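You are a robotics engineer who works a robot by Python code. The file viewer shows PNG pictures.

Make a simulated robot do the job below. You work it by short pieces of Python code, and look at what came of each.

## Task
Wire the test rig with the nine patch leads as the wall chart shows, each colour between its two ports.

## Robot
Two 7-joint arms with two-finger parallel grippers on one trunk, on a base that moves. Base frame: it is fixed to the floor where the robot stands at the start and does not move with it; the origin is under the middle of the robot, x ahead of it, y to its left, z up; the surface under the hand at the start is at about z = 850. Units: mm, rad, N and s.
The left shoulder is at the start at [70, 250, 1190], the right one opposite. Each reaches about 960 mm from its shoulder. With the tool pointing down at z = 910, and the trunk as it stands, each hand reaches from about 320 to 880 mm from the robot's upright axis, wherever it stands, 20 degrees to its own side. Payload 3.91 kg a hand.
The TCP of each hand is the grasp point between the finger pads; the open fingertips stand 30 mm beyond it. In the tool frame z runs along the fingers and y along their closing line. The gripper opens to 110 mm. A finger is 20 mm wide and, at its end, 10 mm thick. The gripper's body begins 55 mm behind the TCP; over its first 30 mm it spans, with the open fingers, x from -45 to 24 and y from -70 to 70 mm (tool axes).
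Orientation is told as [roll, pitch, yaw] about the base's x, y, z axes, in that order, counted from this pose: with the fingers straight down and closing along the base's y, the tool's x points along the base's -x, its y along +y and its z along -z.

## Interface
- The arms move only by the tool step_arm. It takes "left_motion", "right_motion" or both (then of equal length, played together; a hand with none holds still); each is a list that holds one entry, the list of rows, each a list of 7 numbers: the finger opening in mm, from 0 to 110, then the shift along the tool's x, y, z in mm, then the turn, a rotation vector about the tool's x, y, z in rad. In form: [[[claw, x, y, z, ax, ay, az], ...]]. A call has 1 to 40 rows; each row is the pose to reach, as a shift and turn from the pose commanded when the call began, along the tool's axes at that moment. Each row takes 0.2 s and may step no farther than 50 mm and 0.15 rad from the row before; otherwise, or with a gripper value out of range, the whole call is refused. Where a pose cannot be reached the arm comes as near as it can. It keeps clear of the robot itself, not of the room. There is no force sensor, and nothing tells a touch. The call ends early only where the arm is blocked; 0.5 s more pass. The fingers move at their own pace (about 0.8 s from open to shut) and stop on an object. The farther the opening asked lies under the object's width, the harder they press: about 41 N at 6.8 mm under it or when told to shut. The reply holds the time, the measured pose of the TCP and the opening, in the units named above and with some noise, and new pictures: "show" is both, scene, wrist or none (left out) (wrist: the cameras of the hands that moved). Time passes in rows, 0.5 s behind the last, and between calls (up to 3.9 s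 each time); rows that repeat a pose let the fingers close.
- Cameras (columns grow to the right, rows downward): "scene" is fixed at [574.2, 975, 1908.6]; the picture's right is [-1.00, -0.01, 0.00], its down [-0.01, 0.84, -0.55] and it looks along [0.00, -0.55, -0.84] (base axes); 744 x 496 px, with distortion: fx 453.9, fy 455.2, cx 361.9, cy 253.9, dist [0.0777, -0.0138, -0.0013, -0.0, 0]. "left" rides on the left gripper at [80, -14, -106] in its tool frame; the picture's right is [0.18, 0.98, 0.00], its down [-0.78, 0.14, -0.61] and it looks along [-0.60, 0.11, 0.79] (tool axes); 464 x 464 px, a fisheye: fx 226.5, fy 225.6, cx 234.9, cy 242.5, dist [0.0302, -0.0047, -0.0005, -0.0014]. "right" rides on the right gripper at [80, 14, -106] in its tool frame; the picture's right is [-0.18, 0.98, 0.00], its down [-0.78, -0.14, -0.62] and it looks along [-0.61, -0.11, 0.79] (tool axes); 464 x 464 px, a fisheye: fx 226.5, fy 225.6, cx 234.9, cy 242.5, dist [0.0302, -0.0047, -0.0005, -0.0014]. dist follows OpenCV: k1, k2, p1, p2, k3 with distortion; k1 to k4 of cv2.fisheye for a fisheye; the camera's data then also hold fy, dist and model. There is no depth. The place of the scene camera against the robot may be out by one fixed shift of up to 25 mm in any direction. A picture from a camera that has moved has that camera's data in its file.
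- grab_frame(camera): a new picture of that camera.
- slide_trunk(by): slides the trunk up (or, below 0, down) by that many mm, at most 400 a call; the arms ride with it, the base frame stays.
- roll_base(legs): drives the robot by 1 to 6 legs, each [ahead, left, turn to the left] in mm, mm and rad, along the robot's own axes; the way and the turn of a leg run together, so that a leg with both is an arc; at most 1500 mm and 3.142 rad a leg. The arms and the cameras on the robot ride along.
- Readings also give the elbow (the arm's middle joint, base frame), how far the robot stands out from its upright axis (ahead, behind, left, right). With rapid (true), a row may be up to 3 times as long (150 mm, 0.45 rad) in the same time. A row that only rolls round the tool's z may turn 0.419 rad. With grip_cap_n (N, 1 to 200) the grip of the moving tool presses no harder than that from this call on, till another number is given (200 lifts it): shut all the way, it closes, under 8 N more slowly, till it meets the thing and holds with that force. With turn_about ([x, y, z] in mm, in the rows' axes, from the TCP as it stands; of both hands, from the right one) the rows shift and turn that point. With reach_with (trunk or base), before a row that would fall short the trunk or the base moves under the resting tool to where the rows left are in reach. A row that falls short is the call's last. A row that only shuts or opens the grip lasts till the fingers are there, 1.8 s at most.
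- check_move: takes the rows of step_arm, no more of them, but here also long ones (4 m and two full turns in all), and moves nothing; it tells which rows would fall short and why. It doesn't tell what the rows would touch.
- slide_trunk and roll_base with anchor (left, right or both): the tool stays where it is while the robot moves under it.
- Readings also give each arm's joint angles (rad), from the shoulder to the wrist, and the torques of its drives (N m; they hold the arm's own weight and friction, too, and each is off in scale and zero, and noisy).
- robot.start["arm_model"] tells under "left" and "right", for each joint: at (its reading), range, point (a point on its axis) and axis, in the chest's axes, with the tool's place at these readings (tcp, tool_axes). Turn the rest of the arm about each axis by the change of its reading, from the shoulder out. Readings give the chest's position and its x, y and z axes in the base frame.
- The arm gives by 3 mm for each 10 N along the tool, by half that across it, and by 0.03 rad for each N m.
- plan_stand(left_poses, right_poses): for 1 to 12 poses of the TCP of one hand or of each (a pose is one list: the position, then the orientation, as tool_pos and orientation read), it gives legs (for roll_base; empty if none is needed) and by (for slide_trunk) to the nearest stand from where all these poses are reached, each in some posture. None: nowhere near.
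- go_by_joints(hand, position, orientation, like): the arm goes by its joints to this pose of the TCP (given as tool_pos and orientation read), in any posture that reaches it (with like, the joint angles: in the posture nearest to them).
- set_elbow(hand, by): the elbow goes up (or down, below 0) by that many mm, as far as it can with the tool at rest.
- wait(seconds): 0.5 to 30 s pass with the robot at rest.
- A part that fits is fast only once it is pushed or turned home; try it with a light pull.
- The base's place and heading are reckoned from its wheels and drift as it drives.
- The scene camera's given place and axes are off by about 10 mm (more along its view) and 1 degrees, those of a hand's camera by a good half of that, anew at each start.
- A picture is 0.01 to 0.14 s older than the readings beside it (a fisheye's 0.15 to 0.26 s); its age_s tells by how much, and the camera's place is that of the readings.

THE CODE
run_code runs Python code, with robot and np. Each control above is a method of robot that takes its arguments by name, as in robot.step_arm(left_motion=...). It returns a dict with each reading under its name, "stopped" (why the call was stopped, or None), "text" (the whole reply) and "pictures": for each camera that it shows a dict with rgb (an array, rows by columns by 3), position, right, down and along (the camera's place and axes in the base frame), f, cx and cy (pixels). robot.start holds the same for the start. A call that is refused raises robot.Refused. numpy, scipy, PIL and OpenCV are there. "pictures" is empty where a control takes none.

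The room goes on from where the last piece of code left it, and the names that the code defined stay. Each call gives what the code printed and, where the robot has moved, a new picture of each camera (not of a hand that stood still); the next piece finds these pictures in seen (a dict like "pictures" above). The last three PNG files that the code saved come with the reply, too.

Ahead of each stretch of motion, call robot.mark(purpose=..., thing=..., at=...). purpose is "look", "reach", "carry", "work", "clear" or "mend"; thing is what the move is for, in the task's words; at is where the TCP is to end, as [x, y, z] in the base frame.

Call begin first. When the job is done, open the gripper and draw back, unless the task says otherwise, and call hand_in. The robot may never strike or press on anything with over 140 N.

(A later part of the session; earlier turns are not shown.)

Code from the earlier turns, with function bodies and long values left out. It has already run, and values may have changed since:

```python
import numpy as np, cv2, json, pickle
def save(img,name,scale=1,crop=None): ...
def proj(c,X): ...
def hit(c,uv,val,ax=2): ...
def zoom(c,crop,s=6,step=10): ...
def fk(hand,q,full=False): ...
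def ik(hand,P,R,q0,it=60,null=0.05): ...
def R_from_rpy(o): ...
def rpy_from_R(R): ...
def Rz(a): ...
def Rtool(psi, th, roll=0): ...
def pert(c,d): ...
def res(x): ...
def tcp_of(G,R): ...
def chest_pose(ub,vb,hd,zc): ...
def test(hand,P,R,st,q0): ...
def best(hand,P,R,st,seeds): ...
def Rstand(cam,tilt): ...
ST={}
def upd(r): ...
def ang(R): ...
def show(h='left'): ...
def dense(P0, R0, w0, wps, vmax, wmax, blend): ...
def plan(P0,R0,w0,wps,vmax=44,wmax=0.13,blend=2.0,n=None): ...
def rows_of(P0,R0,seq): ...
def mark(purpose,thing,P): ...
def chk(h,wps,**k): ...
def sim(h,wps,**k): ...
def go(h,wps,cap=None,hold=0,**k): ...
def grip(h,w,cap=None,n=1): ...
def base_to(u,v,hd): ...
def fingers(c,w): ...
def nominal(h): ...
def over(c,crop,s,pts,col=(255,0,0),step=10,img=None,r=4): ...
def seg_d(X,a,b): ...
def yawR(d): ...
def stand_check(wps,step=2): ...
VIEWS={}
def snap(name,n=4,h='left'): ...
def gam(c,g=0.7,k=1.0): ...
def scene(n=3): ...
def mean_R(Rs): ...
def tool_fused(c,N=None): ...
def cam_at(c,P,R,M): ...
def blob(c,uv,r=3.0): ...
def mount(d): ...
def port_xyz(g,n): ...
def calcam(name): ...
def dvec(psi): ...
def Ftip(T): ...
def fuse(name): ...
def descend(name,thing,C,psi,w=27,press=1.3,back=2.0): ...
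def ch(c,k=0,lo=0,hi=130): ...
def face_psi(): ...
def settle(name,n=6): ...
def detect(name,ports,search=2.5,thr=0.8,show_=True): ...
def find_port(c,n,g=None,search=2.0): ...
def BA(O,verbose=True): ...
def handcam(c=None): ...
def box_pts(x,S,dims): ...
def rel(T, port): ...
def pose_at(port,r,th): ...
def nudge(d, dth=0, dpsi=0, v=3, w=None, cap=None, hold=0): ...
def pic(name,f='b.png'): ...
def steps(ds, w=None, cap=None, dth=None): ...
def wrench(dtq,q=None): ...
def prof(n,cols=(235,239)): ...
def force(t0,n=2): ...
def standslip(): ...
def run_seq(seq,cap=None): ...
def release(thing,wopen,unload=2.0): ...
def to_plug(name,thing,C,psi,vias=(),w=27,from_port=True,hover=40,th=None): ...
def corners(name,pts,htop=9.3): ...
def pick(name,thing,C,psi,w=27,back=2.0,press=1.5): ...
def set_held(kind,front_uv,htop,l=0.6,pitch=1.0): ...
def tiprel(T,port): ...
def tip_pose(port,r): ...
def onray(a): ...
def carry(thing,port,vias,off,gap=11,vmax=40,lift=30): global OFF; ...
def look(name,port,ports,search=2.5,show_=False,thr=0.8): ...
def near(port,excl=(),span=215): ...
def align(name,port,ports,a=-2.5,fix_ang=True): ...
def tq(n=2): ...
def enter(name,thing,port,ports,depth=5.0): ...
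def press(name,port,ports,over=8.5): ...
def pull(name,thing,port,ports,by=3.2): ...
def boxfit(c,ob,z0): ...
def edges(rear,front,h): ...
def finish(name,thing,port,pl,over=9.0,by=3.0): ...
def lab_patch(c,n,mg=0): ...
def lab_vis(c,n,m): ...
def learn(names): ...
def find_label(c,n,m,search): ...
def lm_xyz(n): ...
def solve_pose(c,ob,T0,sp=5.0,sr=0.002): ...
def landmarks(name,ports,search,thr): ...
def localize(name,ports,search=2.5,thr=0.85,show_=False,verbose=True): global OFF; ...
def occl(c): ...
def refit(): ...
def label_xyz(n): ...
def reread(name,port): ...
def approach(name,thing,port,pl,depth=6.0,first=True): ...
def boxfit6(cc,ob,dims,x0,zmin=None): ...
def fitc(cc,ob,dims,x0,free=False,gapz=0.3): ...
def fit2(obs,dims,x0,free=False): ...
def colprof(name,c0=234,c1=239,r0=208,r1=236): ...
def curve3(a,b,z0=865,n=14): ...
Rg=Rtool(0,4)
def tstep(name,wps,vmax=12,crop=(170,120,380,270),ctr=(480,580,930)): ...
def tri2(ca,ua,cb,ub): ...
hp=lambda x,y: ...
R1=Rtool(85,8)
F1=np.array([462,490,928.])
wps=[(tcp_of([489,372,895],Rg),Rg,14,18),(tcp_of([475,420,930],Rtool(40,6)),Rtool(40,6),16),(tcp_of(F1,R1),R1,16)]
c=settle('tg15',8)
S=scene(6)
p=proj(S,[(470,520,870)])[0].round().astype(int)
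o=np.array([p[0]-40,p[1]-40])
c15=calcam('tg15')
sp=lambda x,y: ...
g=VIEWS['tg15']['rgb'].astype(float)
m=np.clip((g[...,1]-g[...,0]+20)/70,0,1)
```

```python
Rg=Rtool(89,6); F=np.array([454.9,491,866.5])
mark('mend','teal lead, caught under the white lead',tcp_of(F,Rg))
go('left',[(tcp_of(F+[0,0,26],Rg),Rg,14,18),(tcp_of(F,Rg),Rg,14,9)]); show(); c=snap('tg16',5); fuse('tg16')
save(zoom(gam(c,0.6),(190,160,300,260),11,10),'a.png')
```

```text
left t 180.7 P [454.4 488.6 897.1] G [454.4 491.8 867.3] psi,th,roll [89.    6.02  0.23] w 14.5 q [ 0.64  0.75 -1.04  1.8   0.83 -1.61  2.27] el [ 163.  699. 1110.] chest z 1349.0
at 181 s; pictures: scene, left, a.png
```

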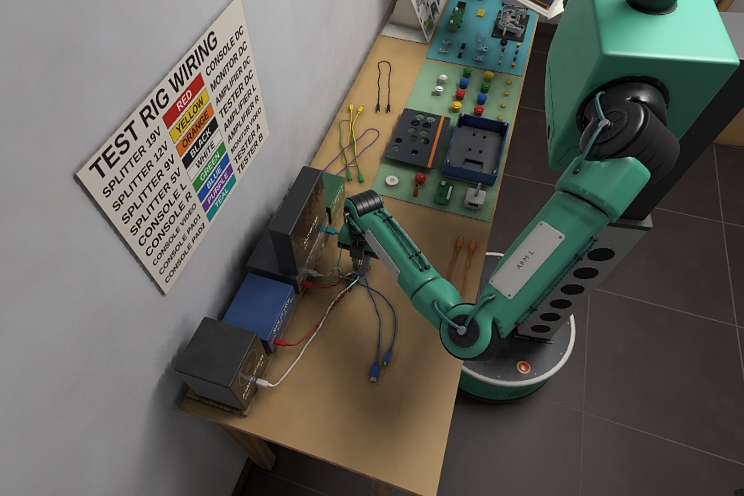

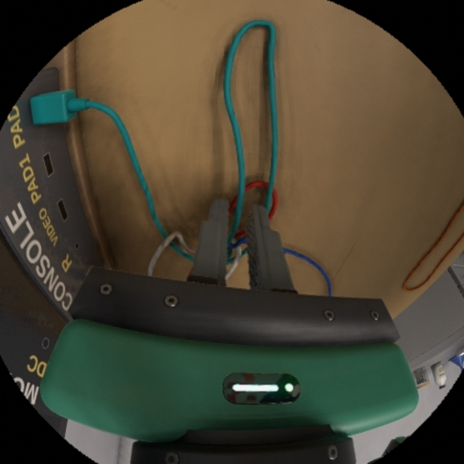

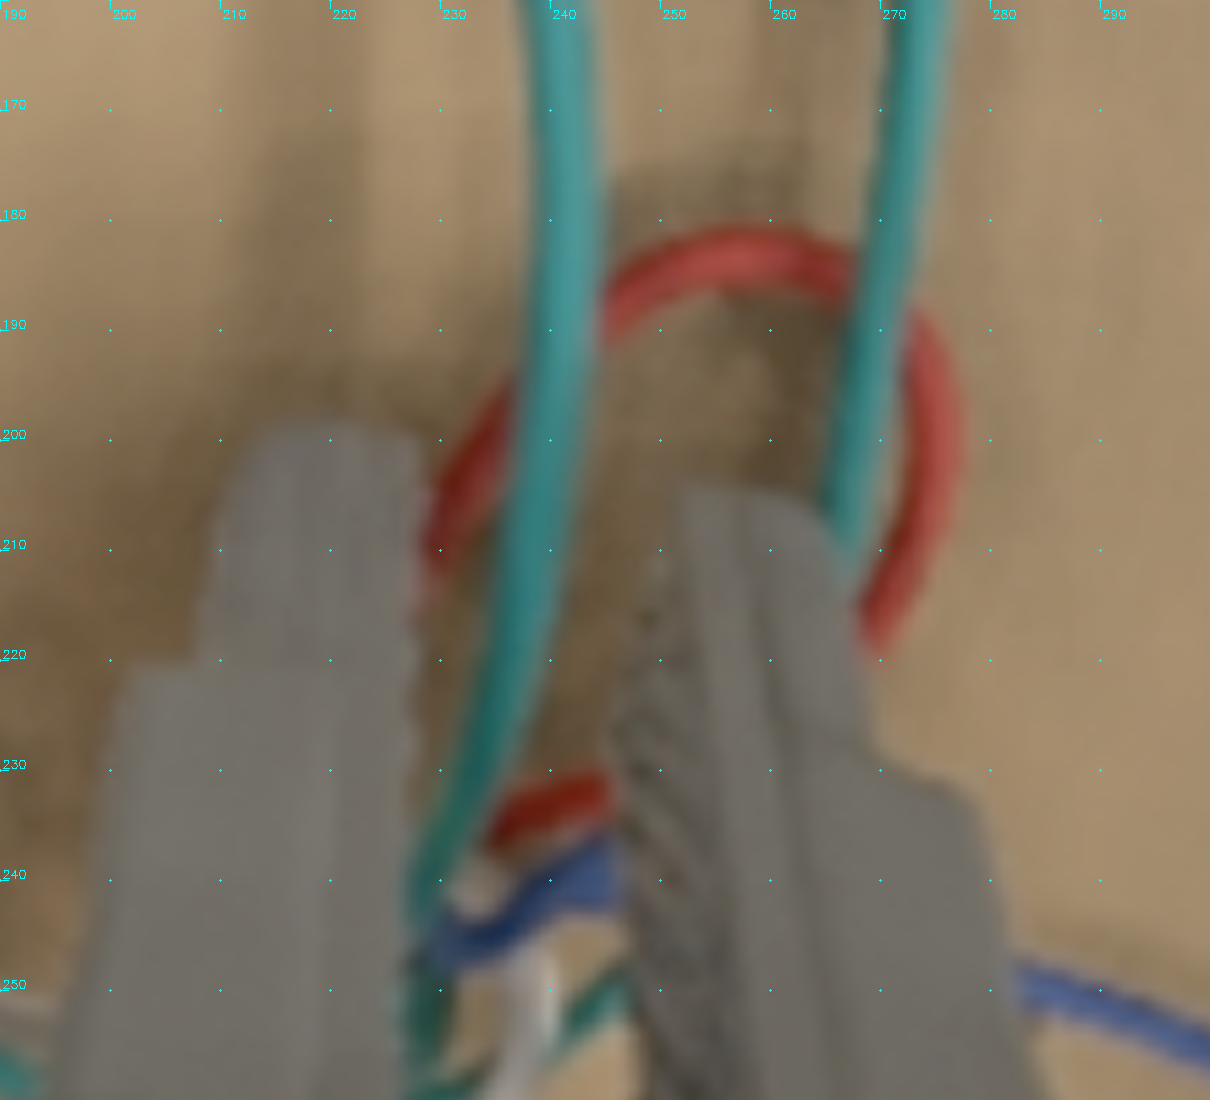

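```python
grip('left',0,cap=12); print(ST['left']['w']); r=upd(robot.wait(seconds=0.5)); t0=tq()
R2=Rtool(89,-8)
tstep('tg17',[(tcp_of([455,497,888],Rg),Rg,0,9),(tcp_of([457,522,912],Rtool(89,0)),Rtool(89,0),0),(tcp_of([460,552,932],R2),R2,0)],vmax=10,crop=(160,130,330,290),ctr=(470,540,900))
```

```text
3.0
[458.8 550.2 932.1] [89.27 -7.72 -0.22] w 3.0 force [-0.2  2.4  1.2]
at 186 s; pictures: scene, left, a.png, b.png
```

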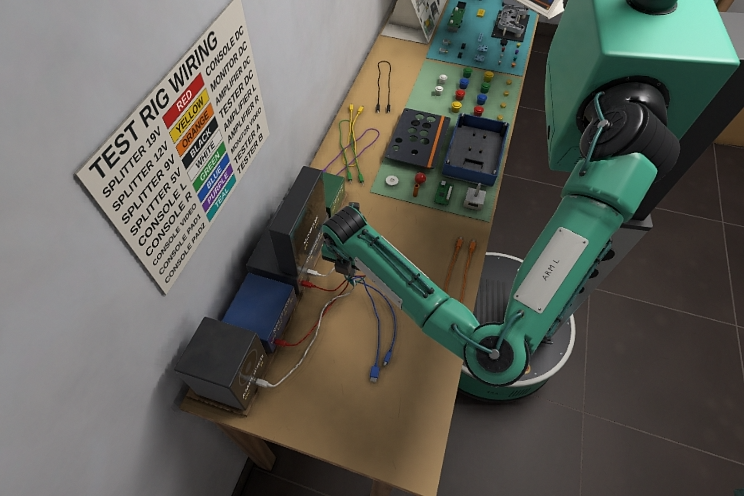

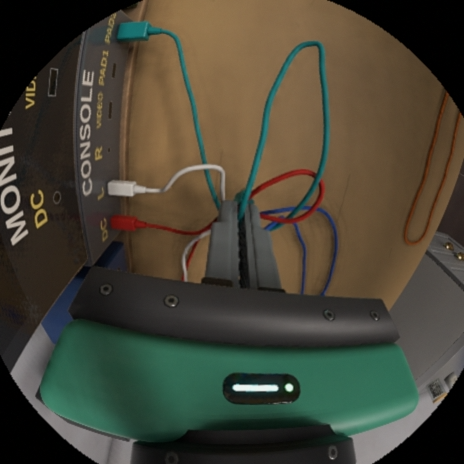

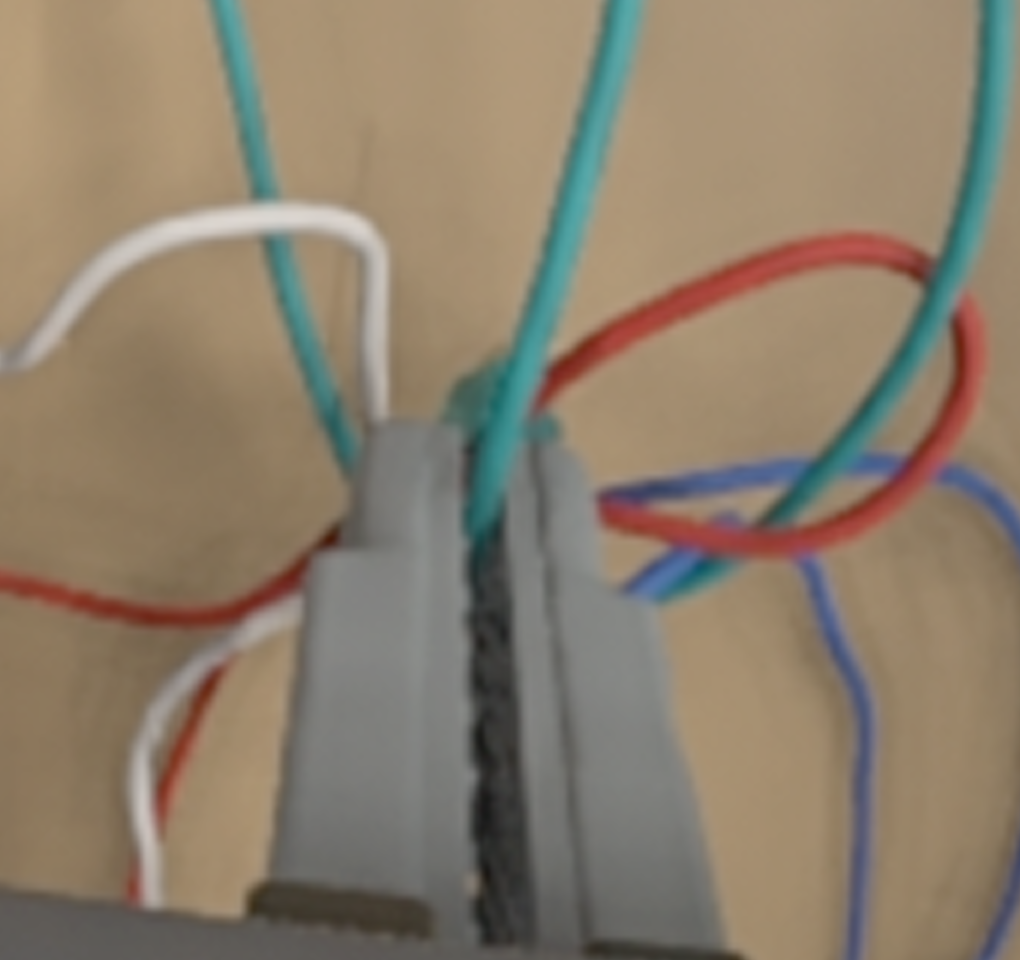

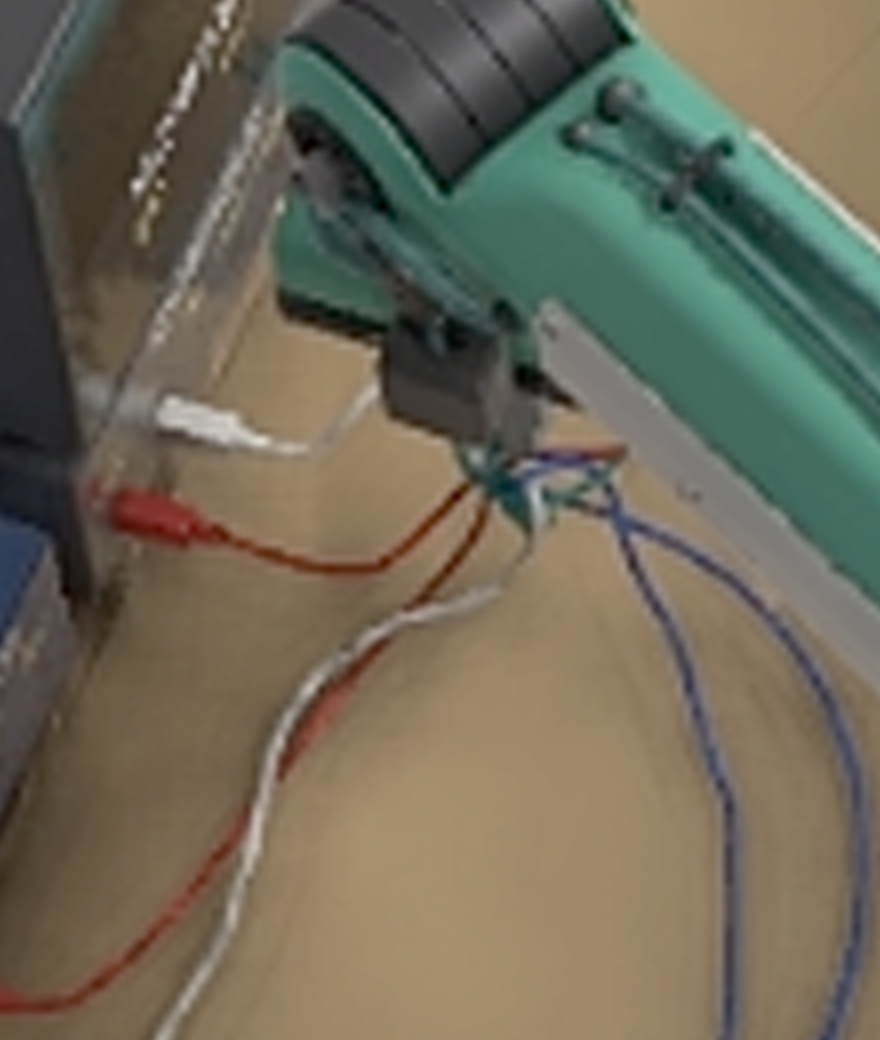

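```python
def szoom(ctr,r=25,k=18,n=10,f='b.png'):
    global S,o
    S=scene(n); p=proj(S,[ctr])[0].round().astype(int); o=p-r; save(zoom(gam(S),(o[0],o[1],o[0]+2*r,o[1]+2*r),k,0),f)
szoom((460,560,910),26,18)
print(((proj(S,[[459,550,932],[459,560,945],[459,570,900],[459,570,850]])-o)*18).round())
```

```text
[[500. 337.]
 [476. 348.]
 [453. 573.]
 [454. 744.]]
at 186 s; pictures: b.png
```

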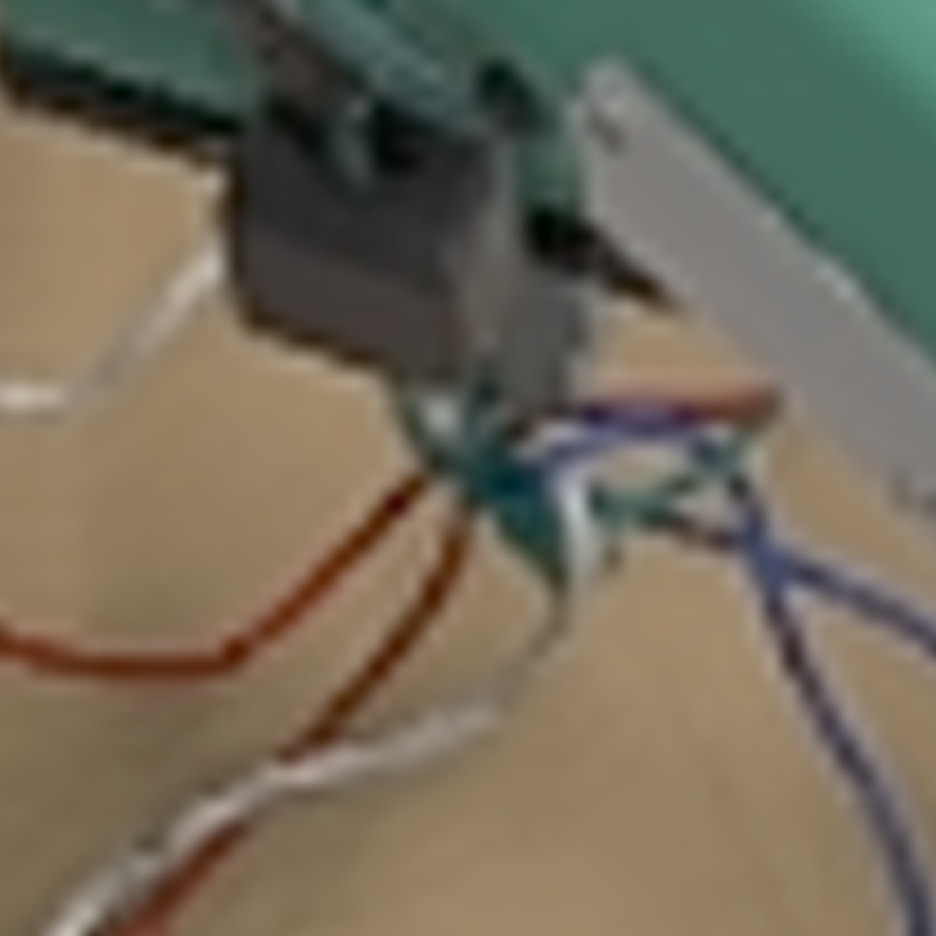

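```python
R3=Rtool(80,5)
go('left',[(tcp_of([478,590,965],R3),R3,0),(tcp_of([492,625,1000],R3),R3,0)],vmax=22)
c=settle('tg18',5); T=fuse('tg18'); print(Ftip(T).round(1),ST['left']['w'])
save(zoom(gam(c,0.6),(150,100,340,290),5.5,0),'a.png'); szoom((480,610,950),36,13)
```

```text
[492.7 625.7 998.7] 3.0
at 188 s; pictures: scene, left, a.png, b.png
```

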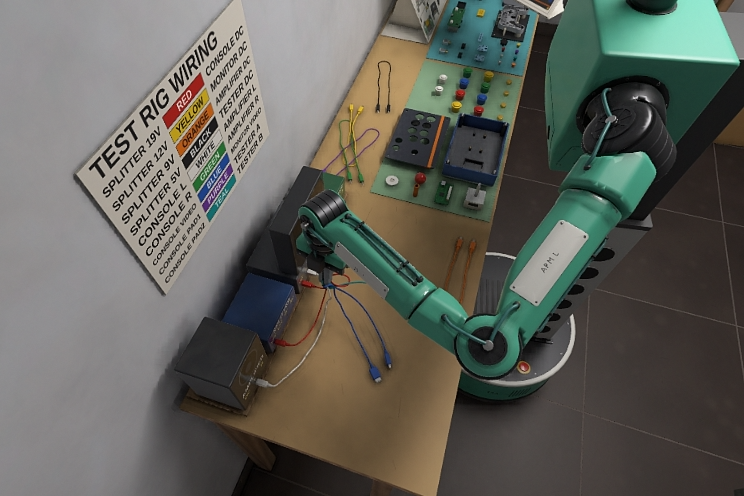

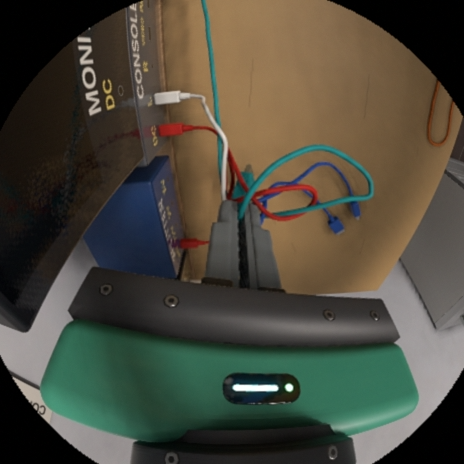

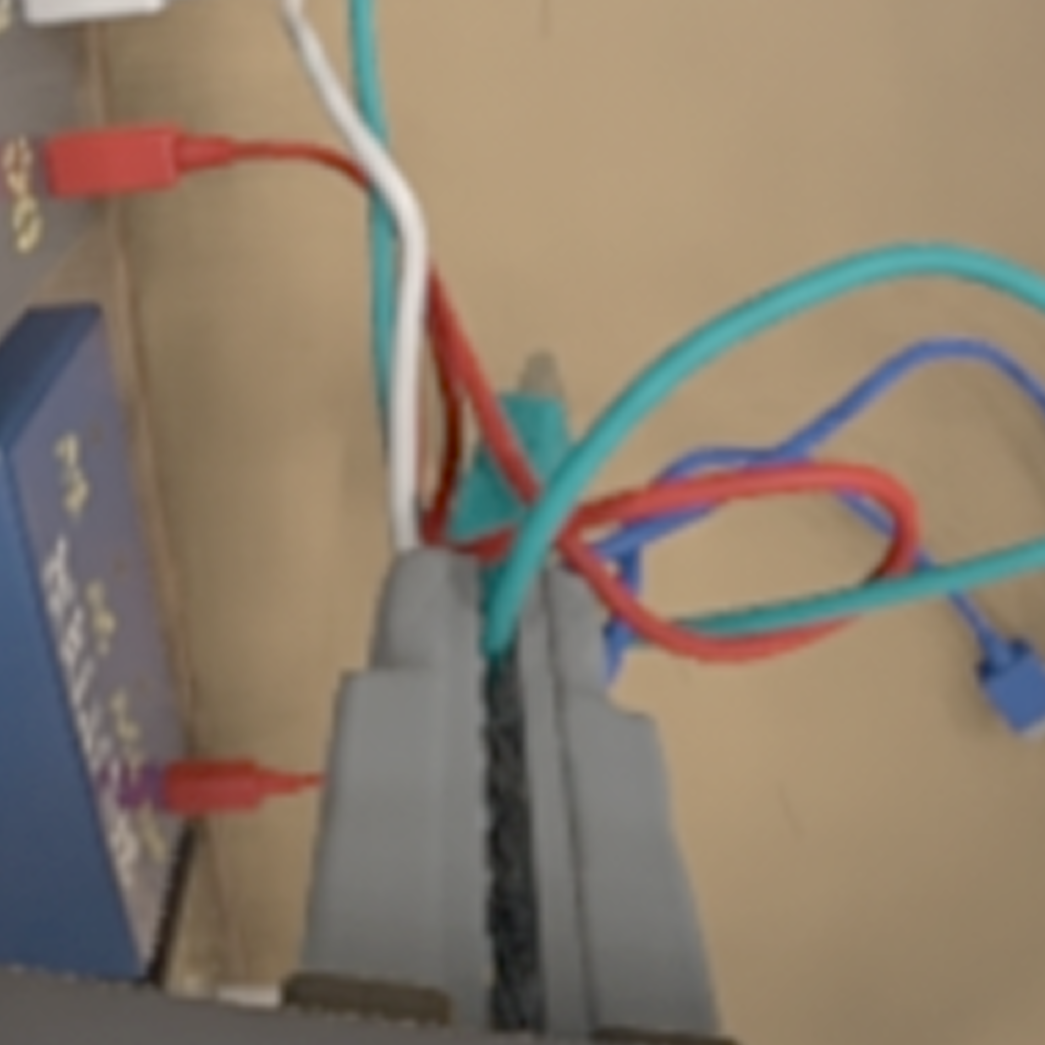

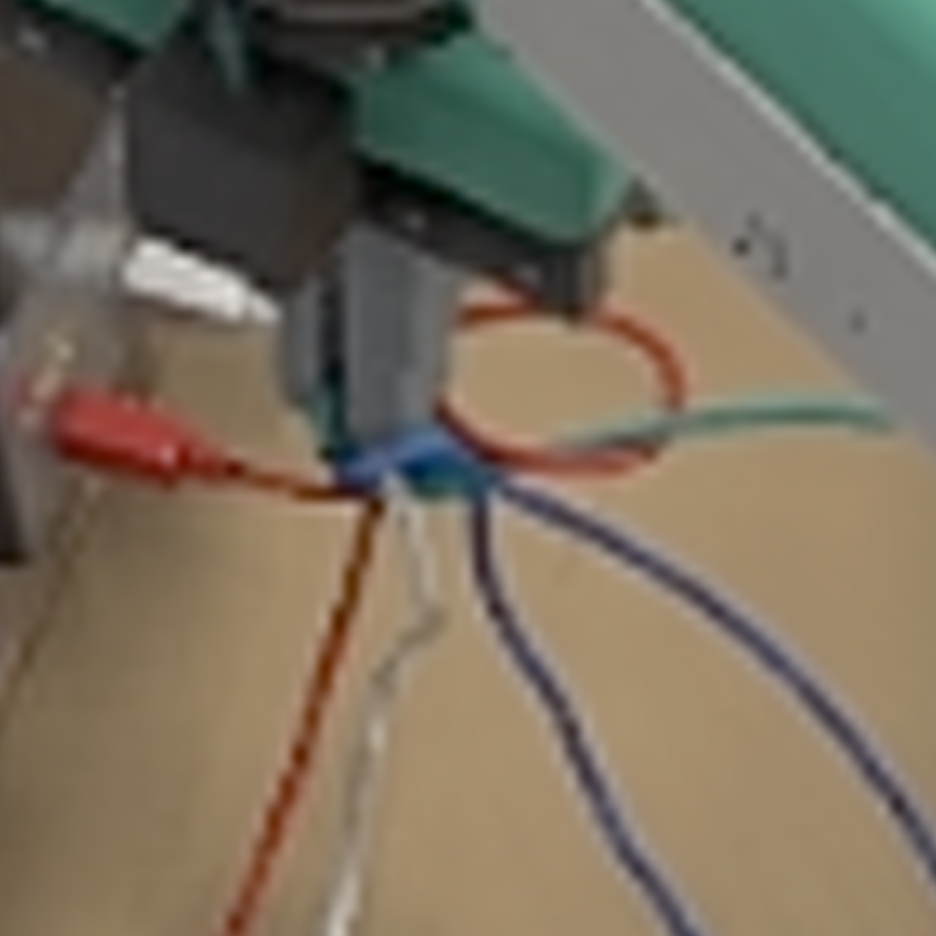

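```python
R3=Rtool(-10,5)
wps=[(tcp_of([475,585,1005],Rtool(50,5)),Rtool(50,5),0),(tcp_of([462,572,1012],R3),R3,0)]
sim('left',wps); go('left',wps,vmax=20)
c=settle('tg19',5); T=fuse('tg19'); print(Ftip(T).round(1),ST['left']['w'])
save(zoom(gam(c,0.6),(150,100,340,290),5.5,0),'a.png'); szoom((475,575,950),36,13)
```

```text
sim rows 15 q end [ 1.12  1.11 -1.34  1.93  1.29 -1.4   0.49] min margin 0.34 err 0.0
[ 462.5  572.5 1012.3] 3.0
at 192 s; pictures: scene, left, a.png, b.png
```

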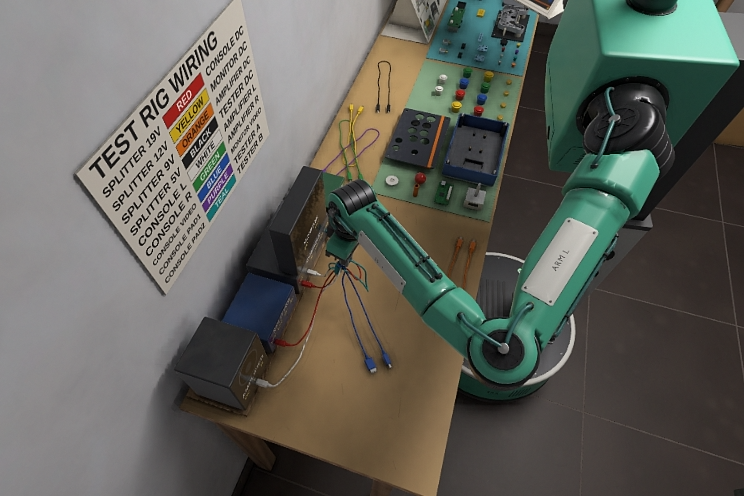

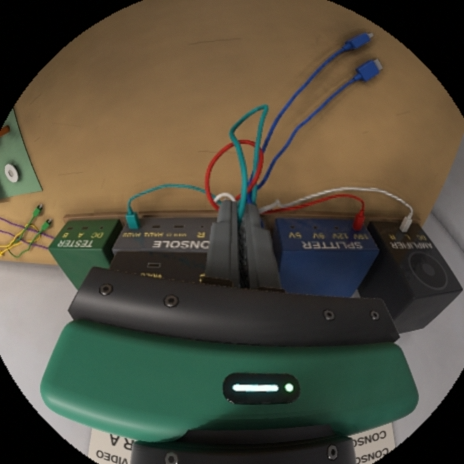

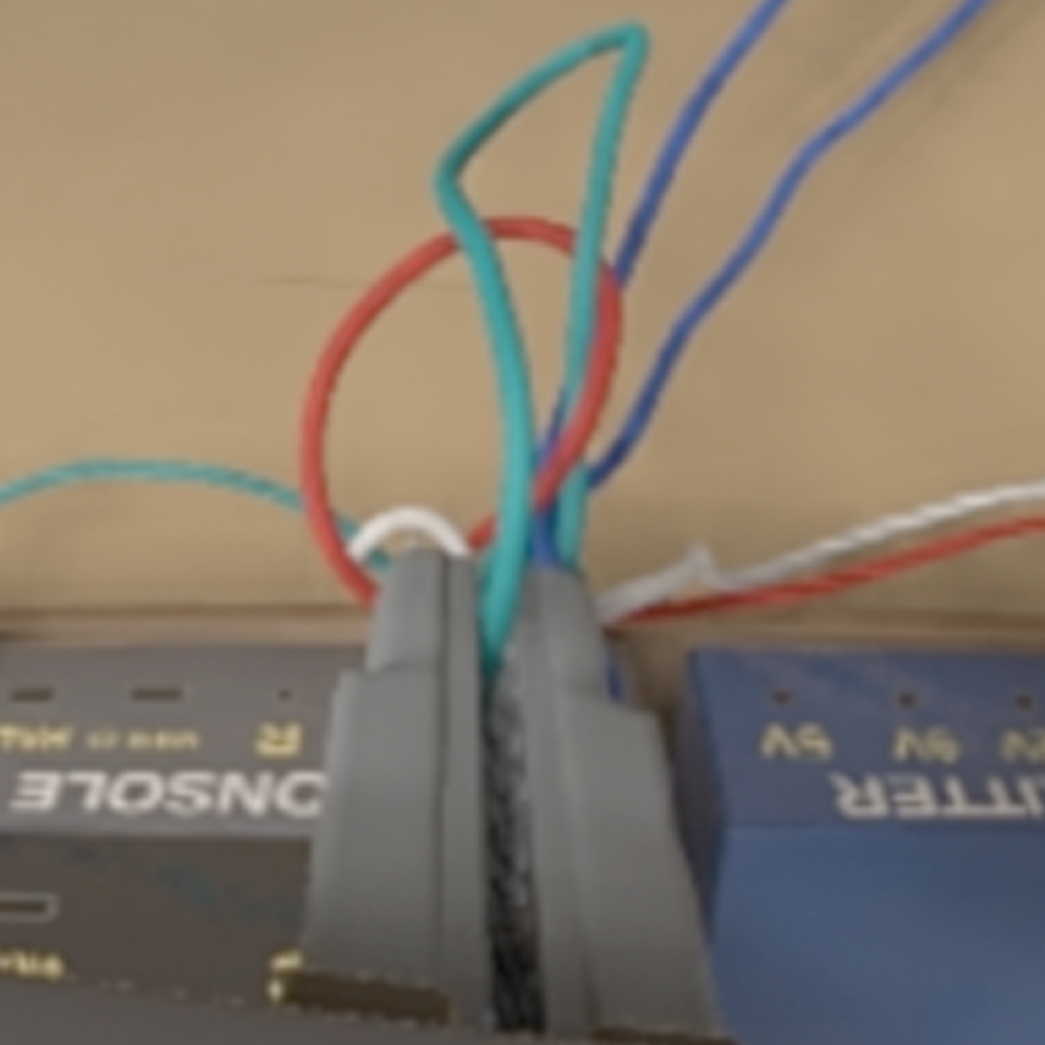

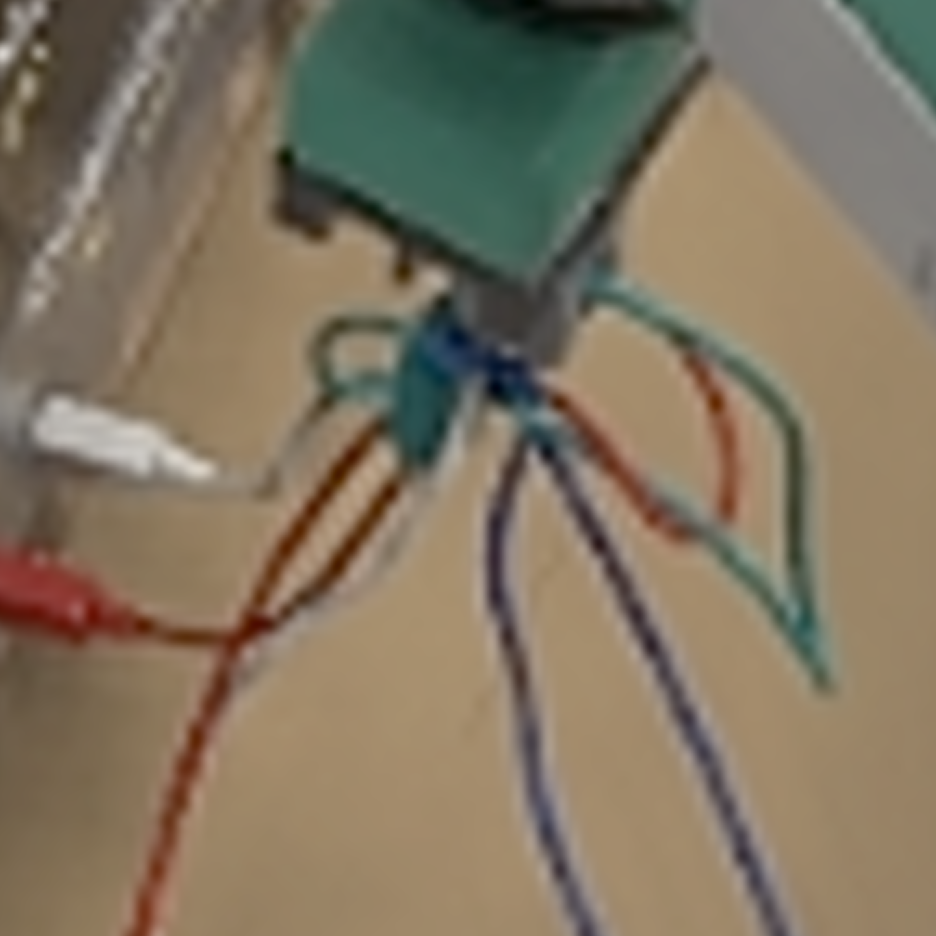

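```python
t0=tq(); R3=Rtool(-10,42)
wps=[(tcp_of([452,570,1008],R3),R3,0)]
sim('left',wps); go('left',wps,vmax=20)
c=settle('tg20',5); T=fuse('tg20'); print(Ftip(T).round(1),ST['left']['w'])
save(zoom(gam(c,0.6),(150,100,340,290),5.5,0),'a.png'); szoom((475,575,960),32,15)
```

```text
sim rows 7 q end [ 0.55  1.36 -1.01  2.2   0.64 -0.72  0.78] min margin 0.32 err 0.0
[ 450.8  569.8 1008.5] 3.0
at 195 s; pictures: scene, left, a.png, b.png
```

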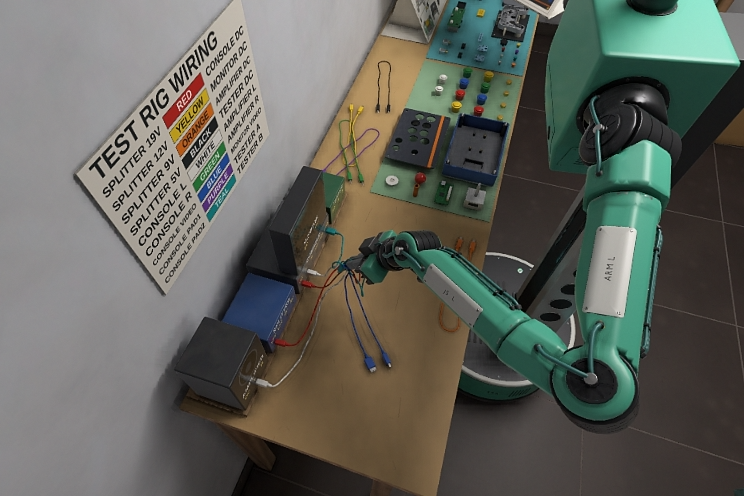

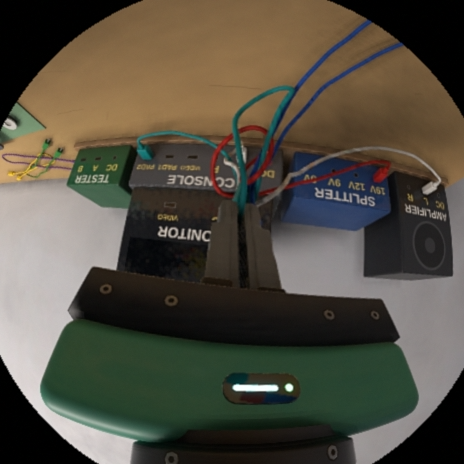

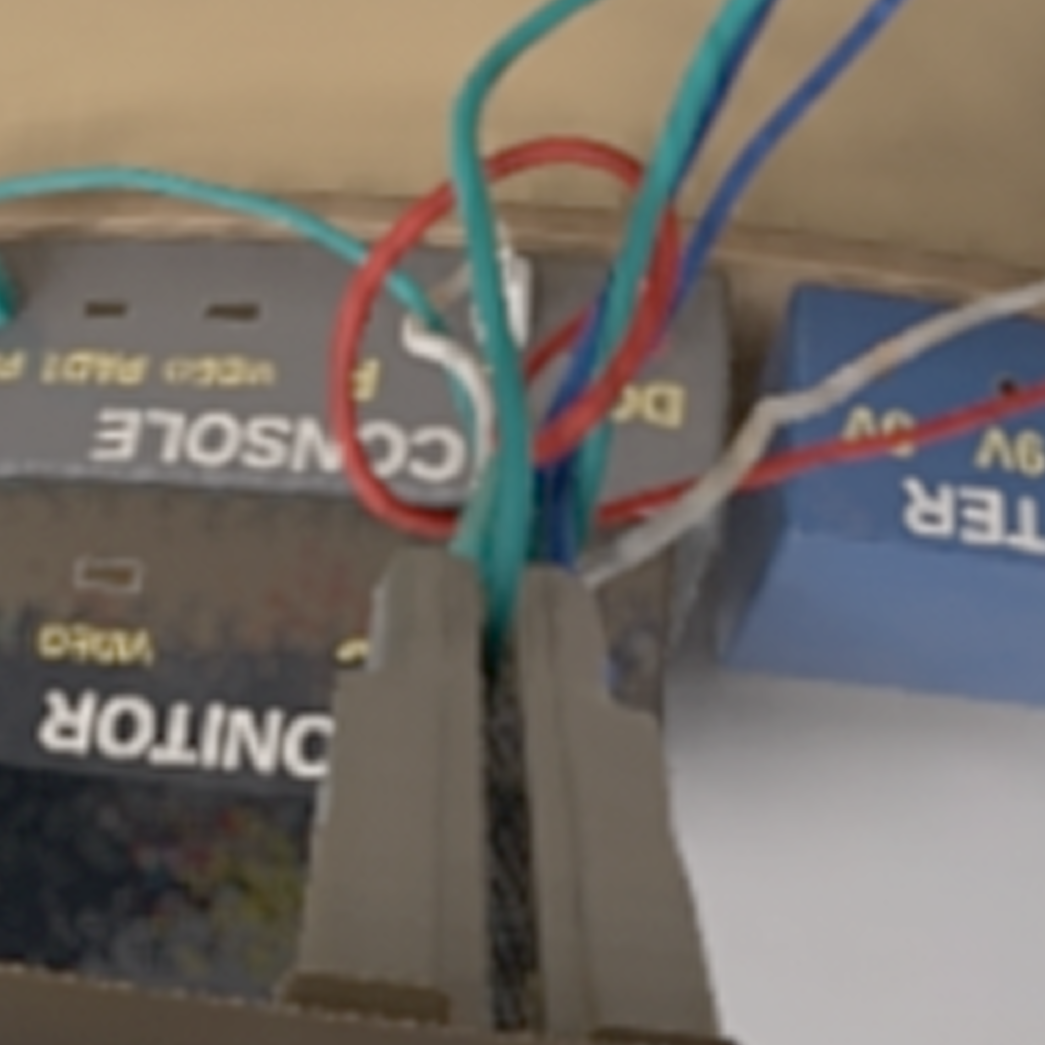

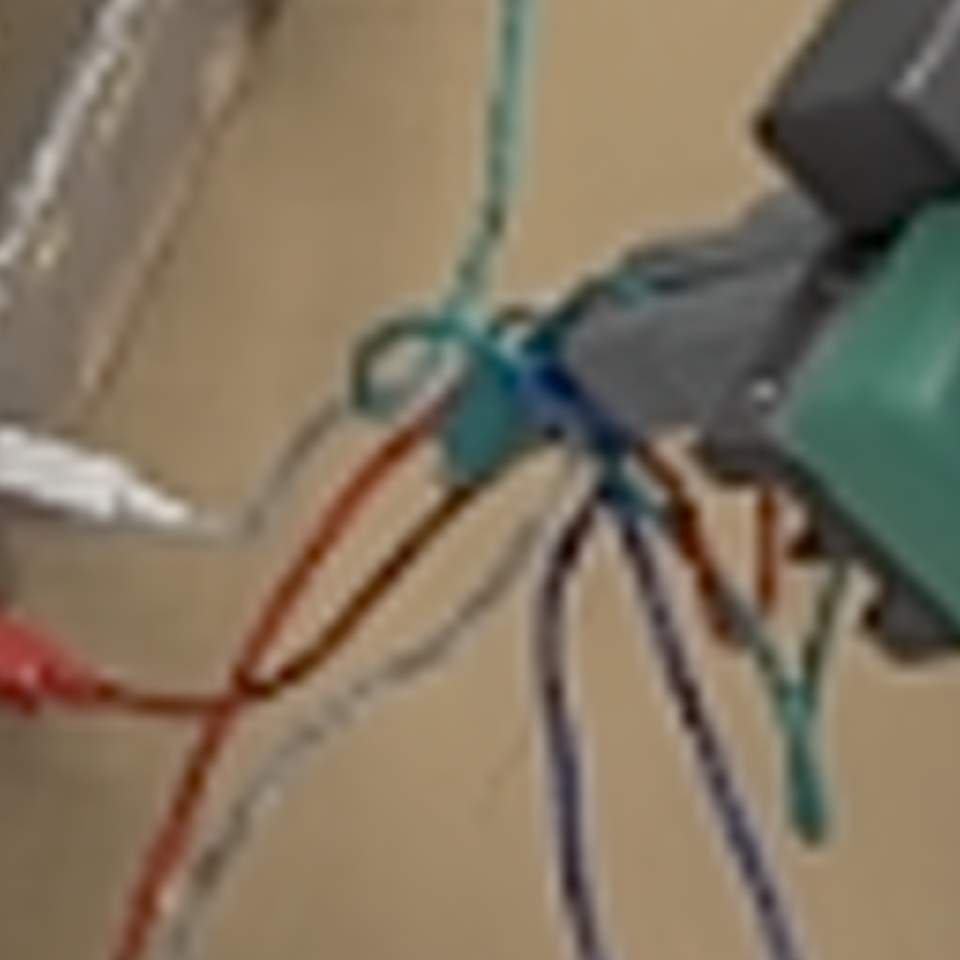

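```python
R3=Rtool(5,36); R4=Rtool(15,30)
wps=[(tcp_of([445,552,960],R3),R3,0),(tcp_of([440,540,912],R3),R3,0),(tcp_of([428,530,888],R4),R4,0,9)]
sim('left',wps); go('left',wps,vmax=18)
c=settle('tg21',5); T=fuse('tg21'); print(Ftip(T).round(1),ST['left']['w'])
save(zoom(gam(c,0.6),(150,110,340,290),5.5,0),'a.png'); szoom((460,545,880),32,15)
```

```text
sim rows 9 q end [ 0.38  1.01 -0.99  2.1   0.36 -1.2   1.19] min margin 0.31 err 0.0
[429.  530.4 888. ] 3.0
at 198 s; pictures: scene, left, a.png, b.png
```

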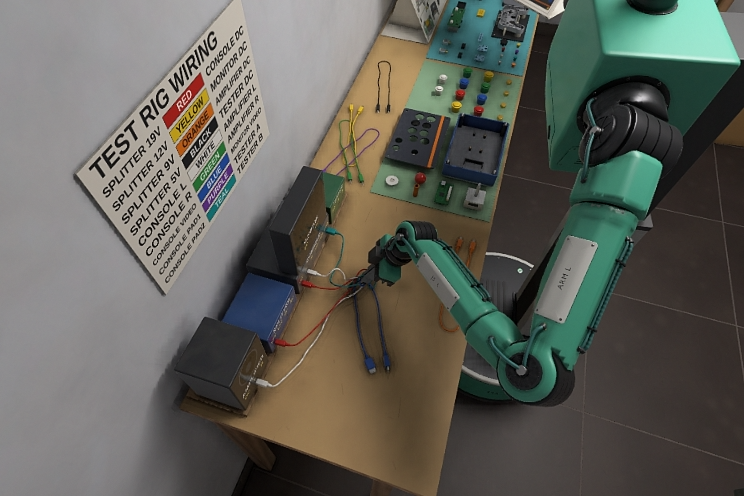

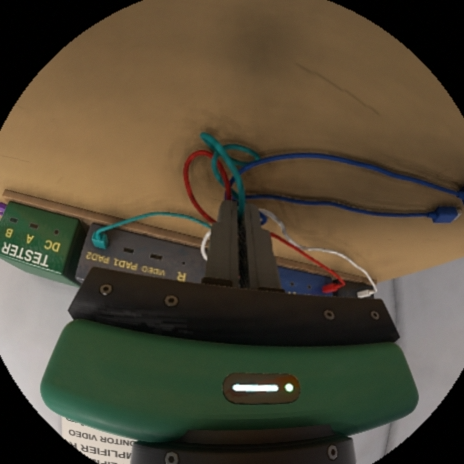

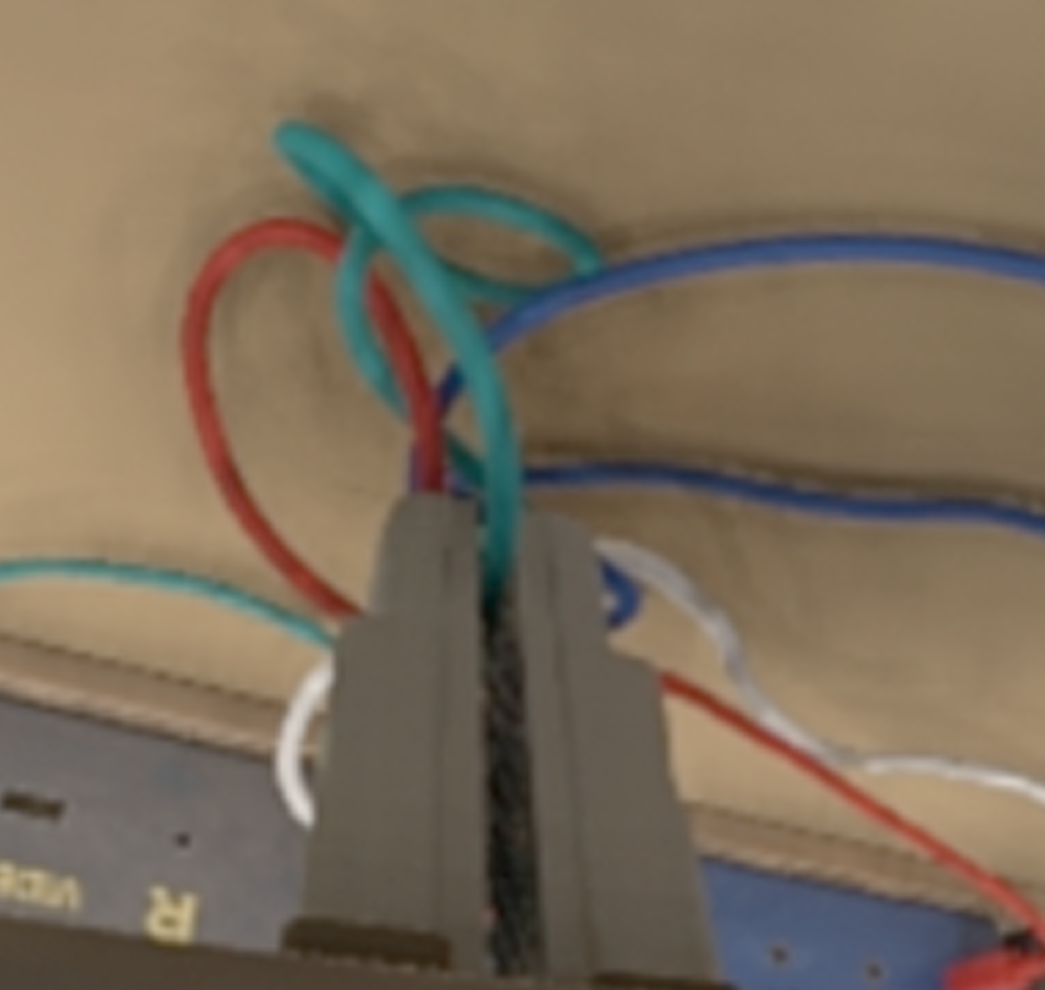

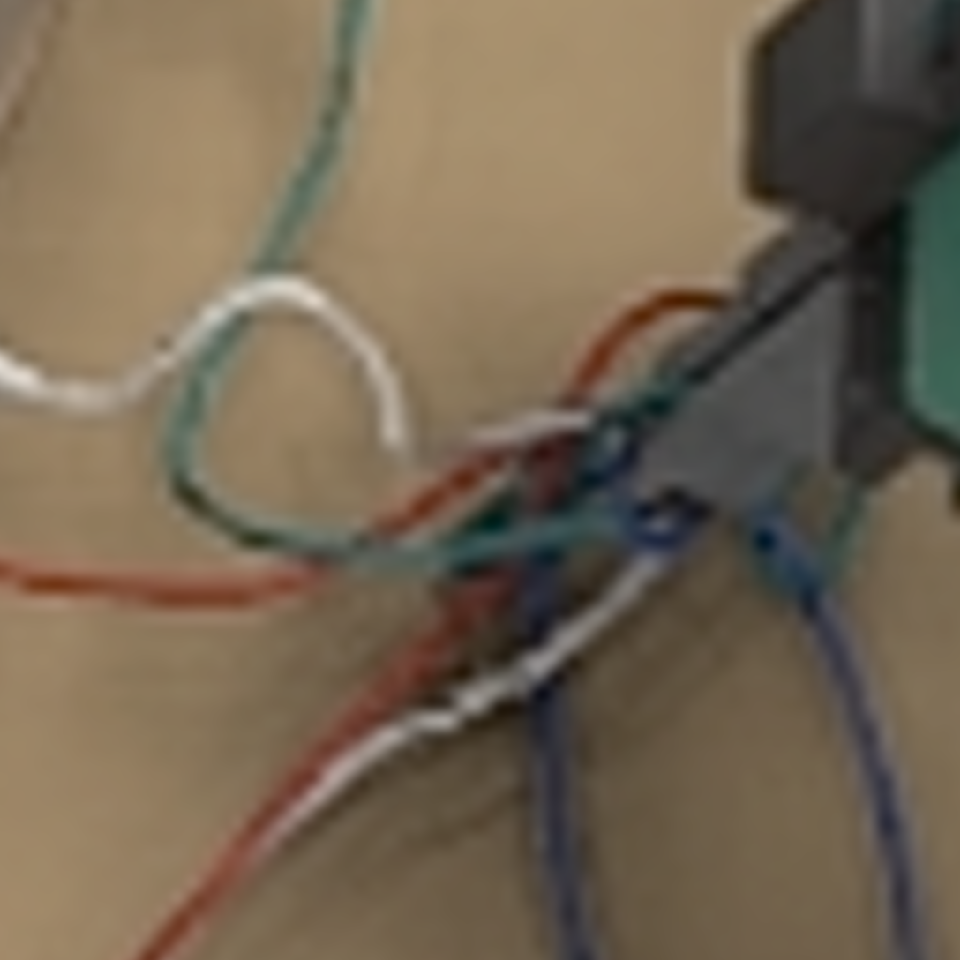

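```python
go('left',[(tcp_of([414,524,868],R4),R4,0,7)]); grip('left',12)
R5=Rtool(15,8)
wps=[(tcp_of([408,522,895],R4),R4,14,16),(tcp_of([455,535,925],Rtool(15,14)),Rtool(15,14),22),(tcp_of([482,545,925],R5),R5,28)]
sim('left',wps); go('left',wps,vmax=25)
c=settle('tg22',8); T=fuse('tg22'); print(Ftip(T).round(1),ST['left']['w'])
save(zoom(gam(c,0.6),(165,85,325,235),7.5,10),'a.png'); szoom((460,545,880),32,15)
```

```text
sim rows 7 q end [ 0.71  0.91 -1.01  1.84  0.95 -1.45  0.9 ] min margin 0.38 err 0.0
[481.4 543.3 927.6] 28.1
at 203 s; pictures: scene, left, a.png, b.png
```

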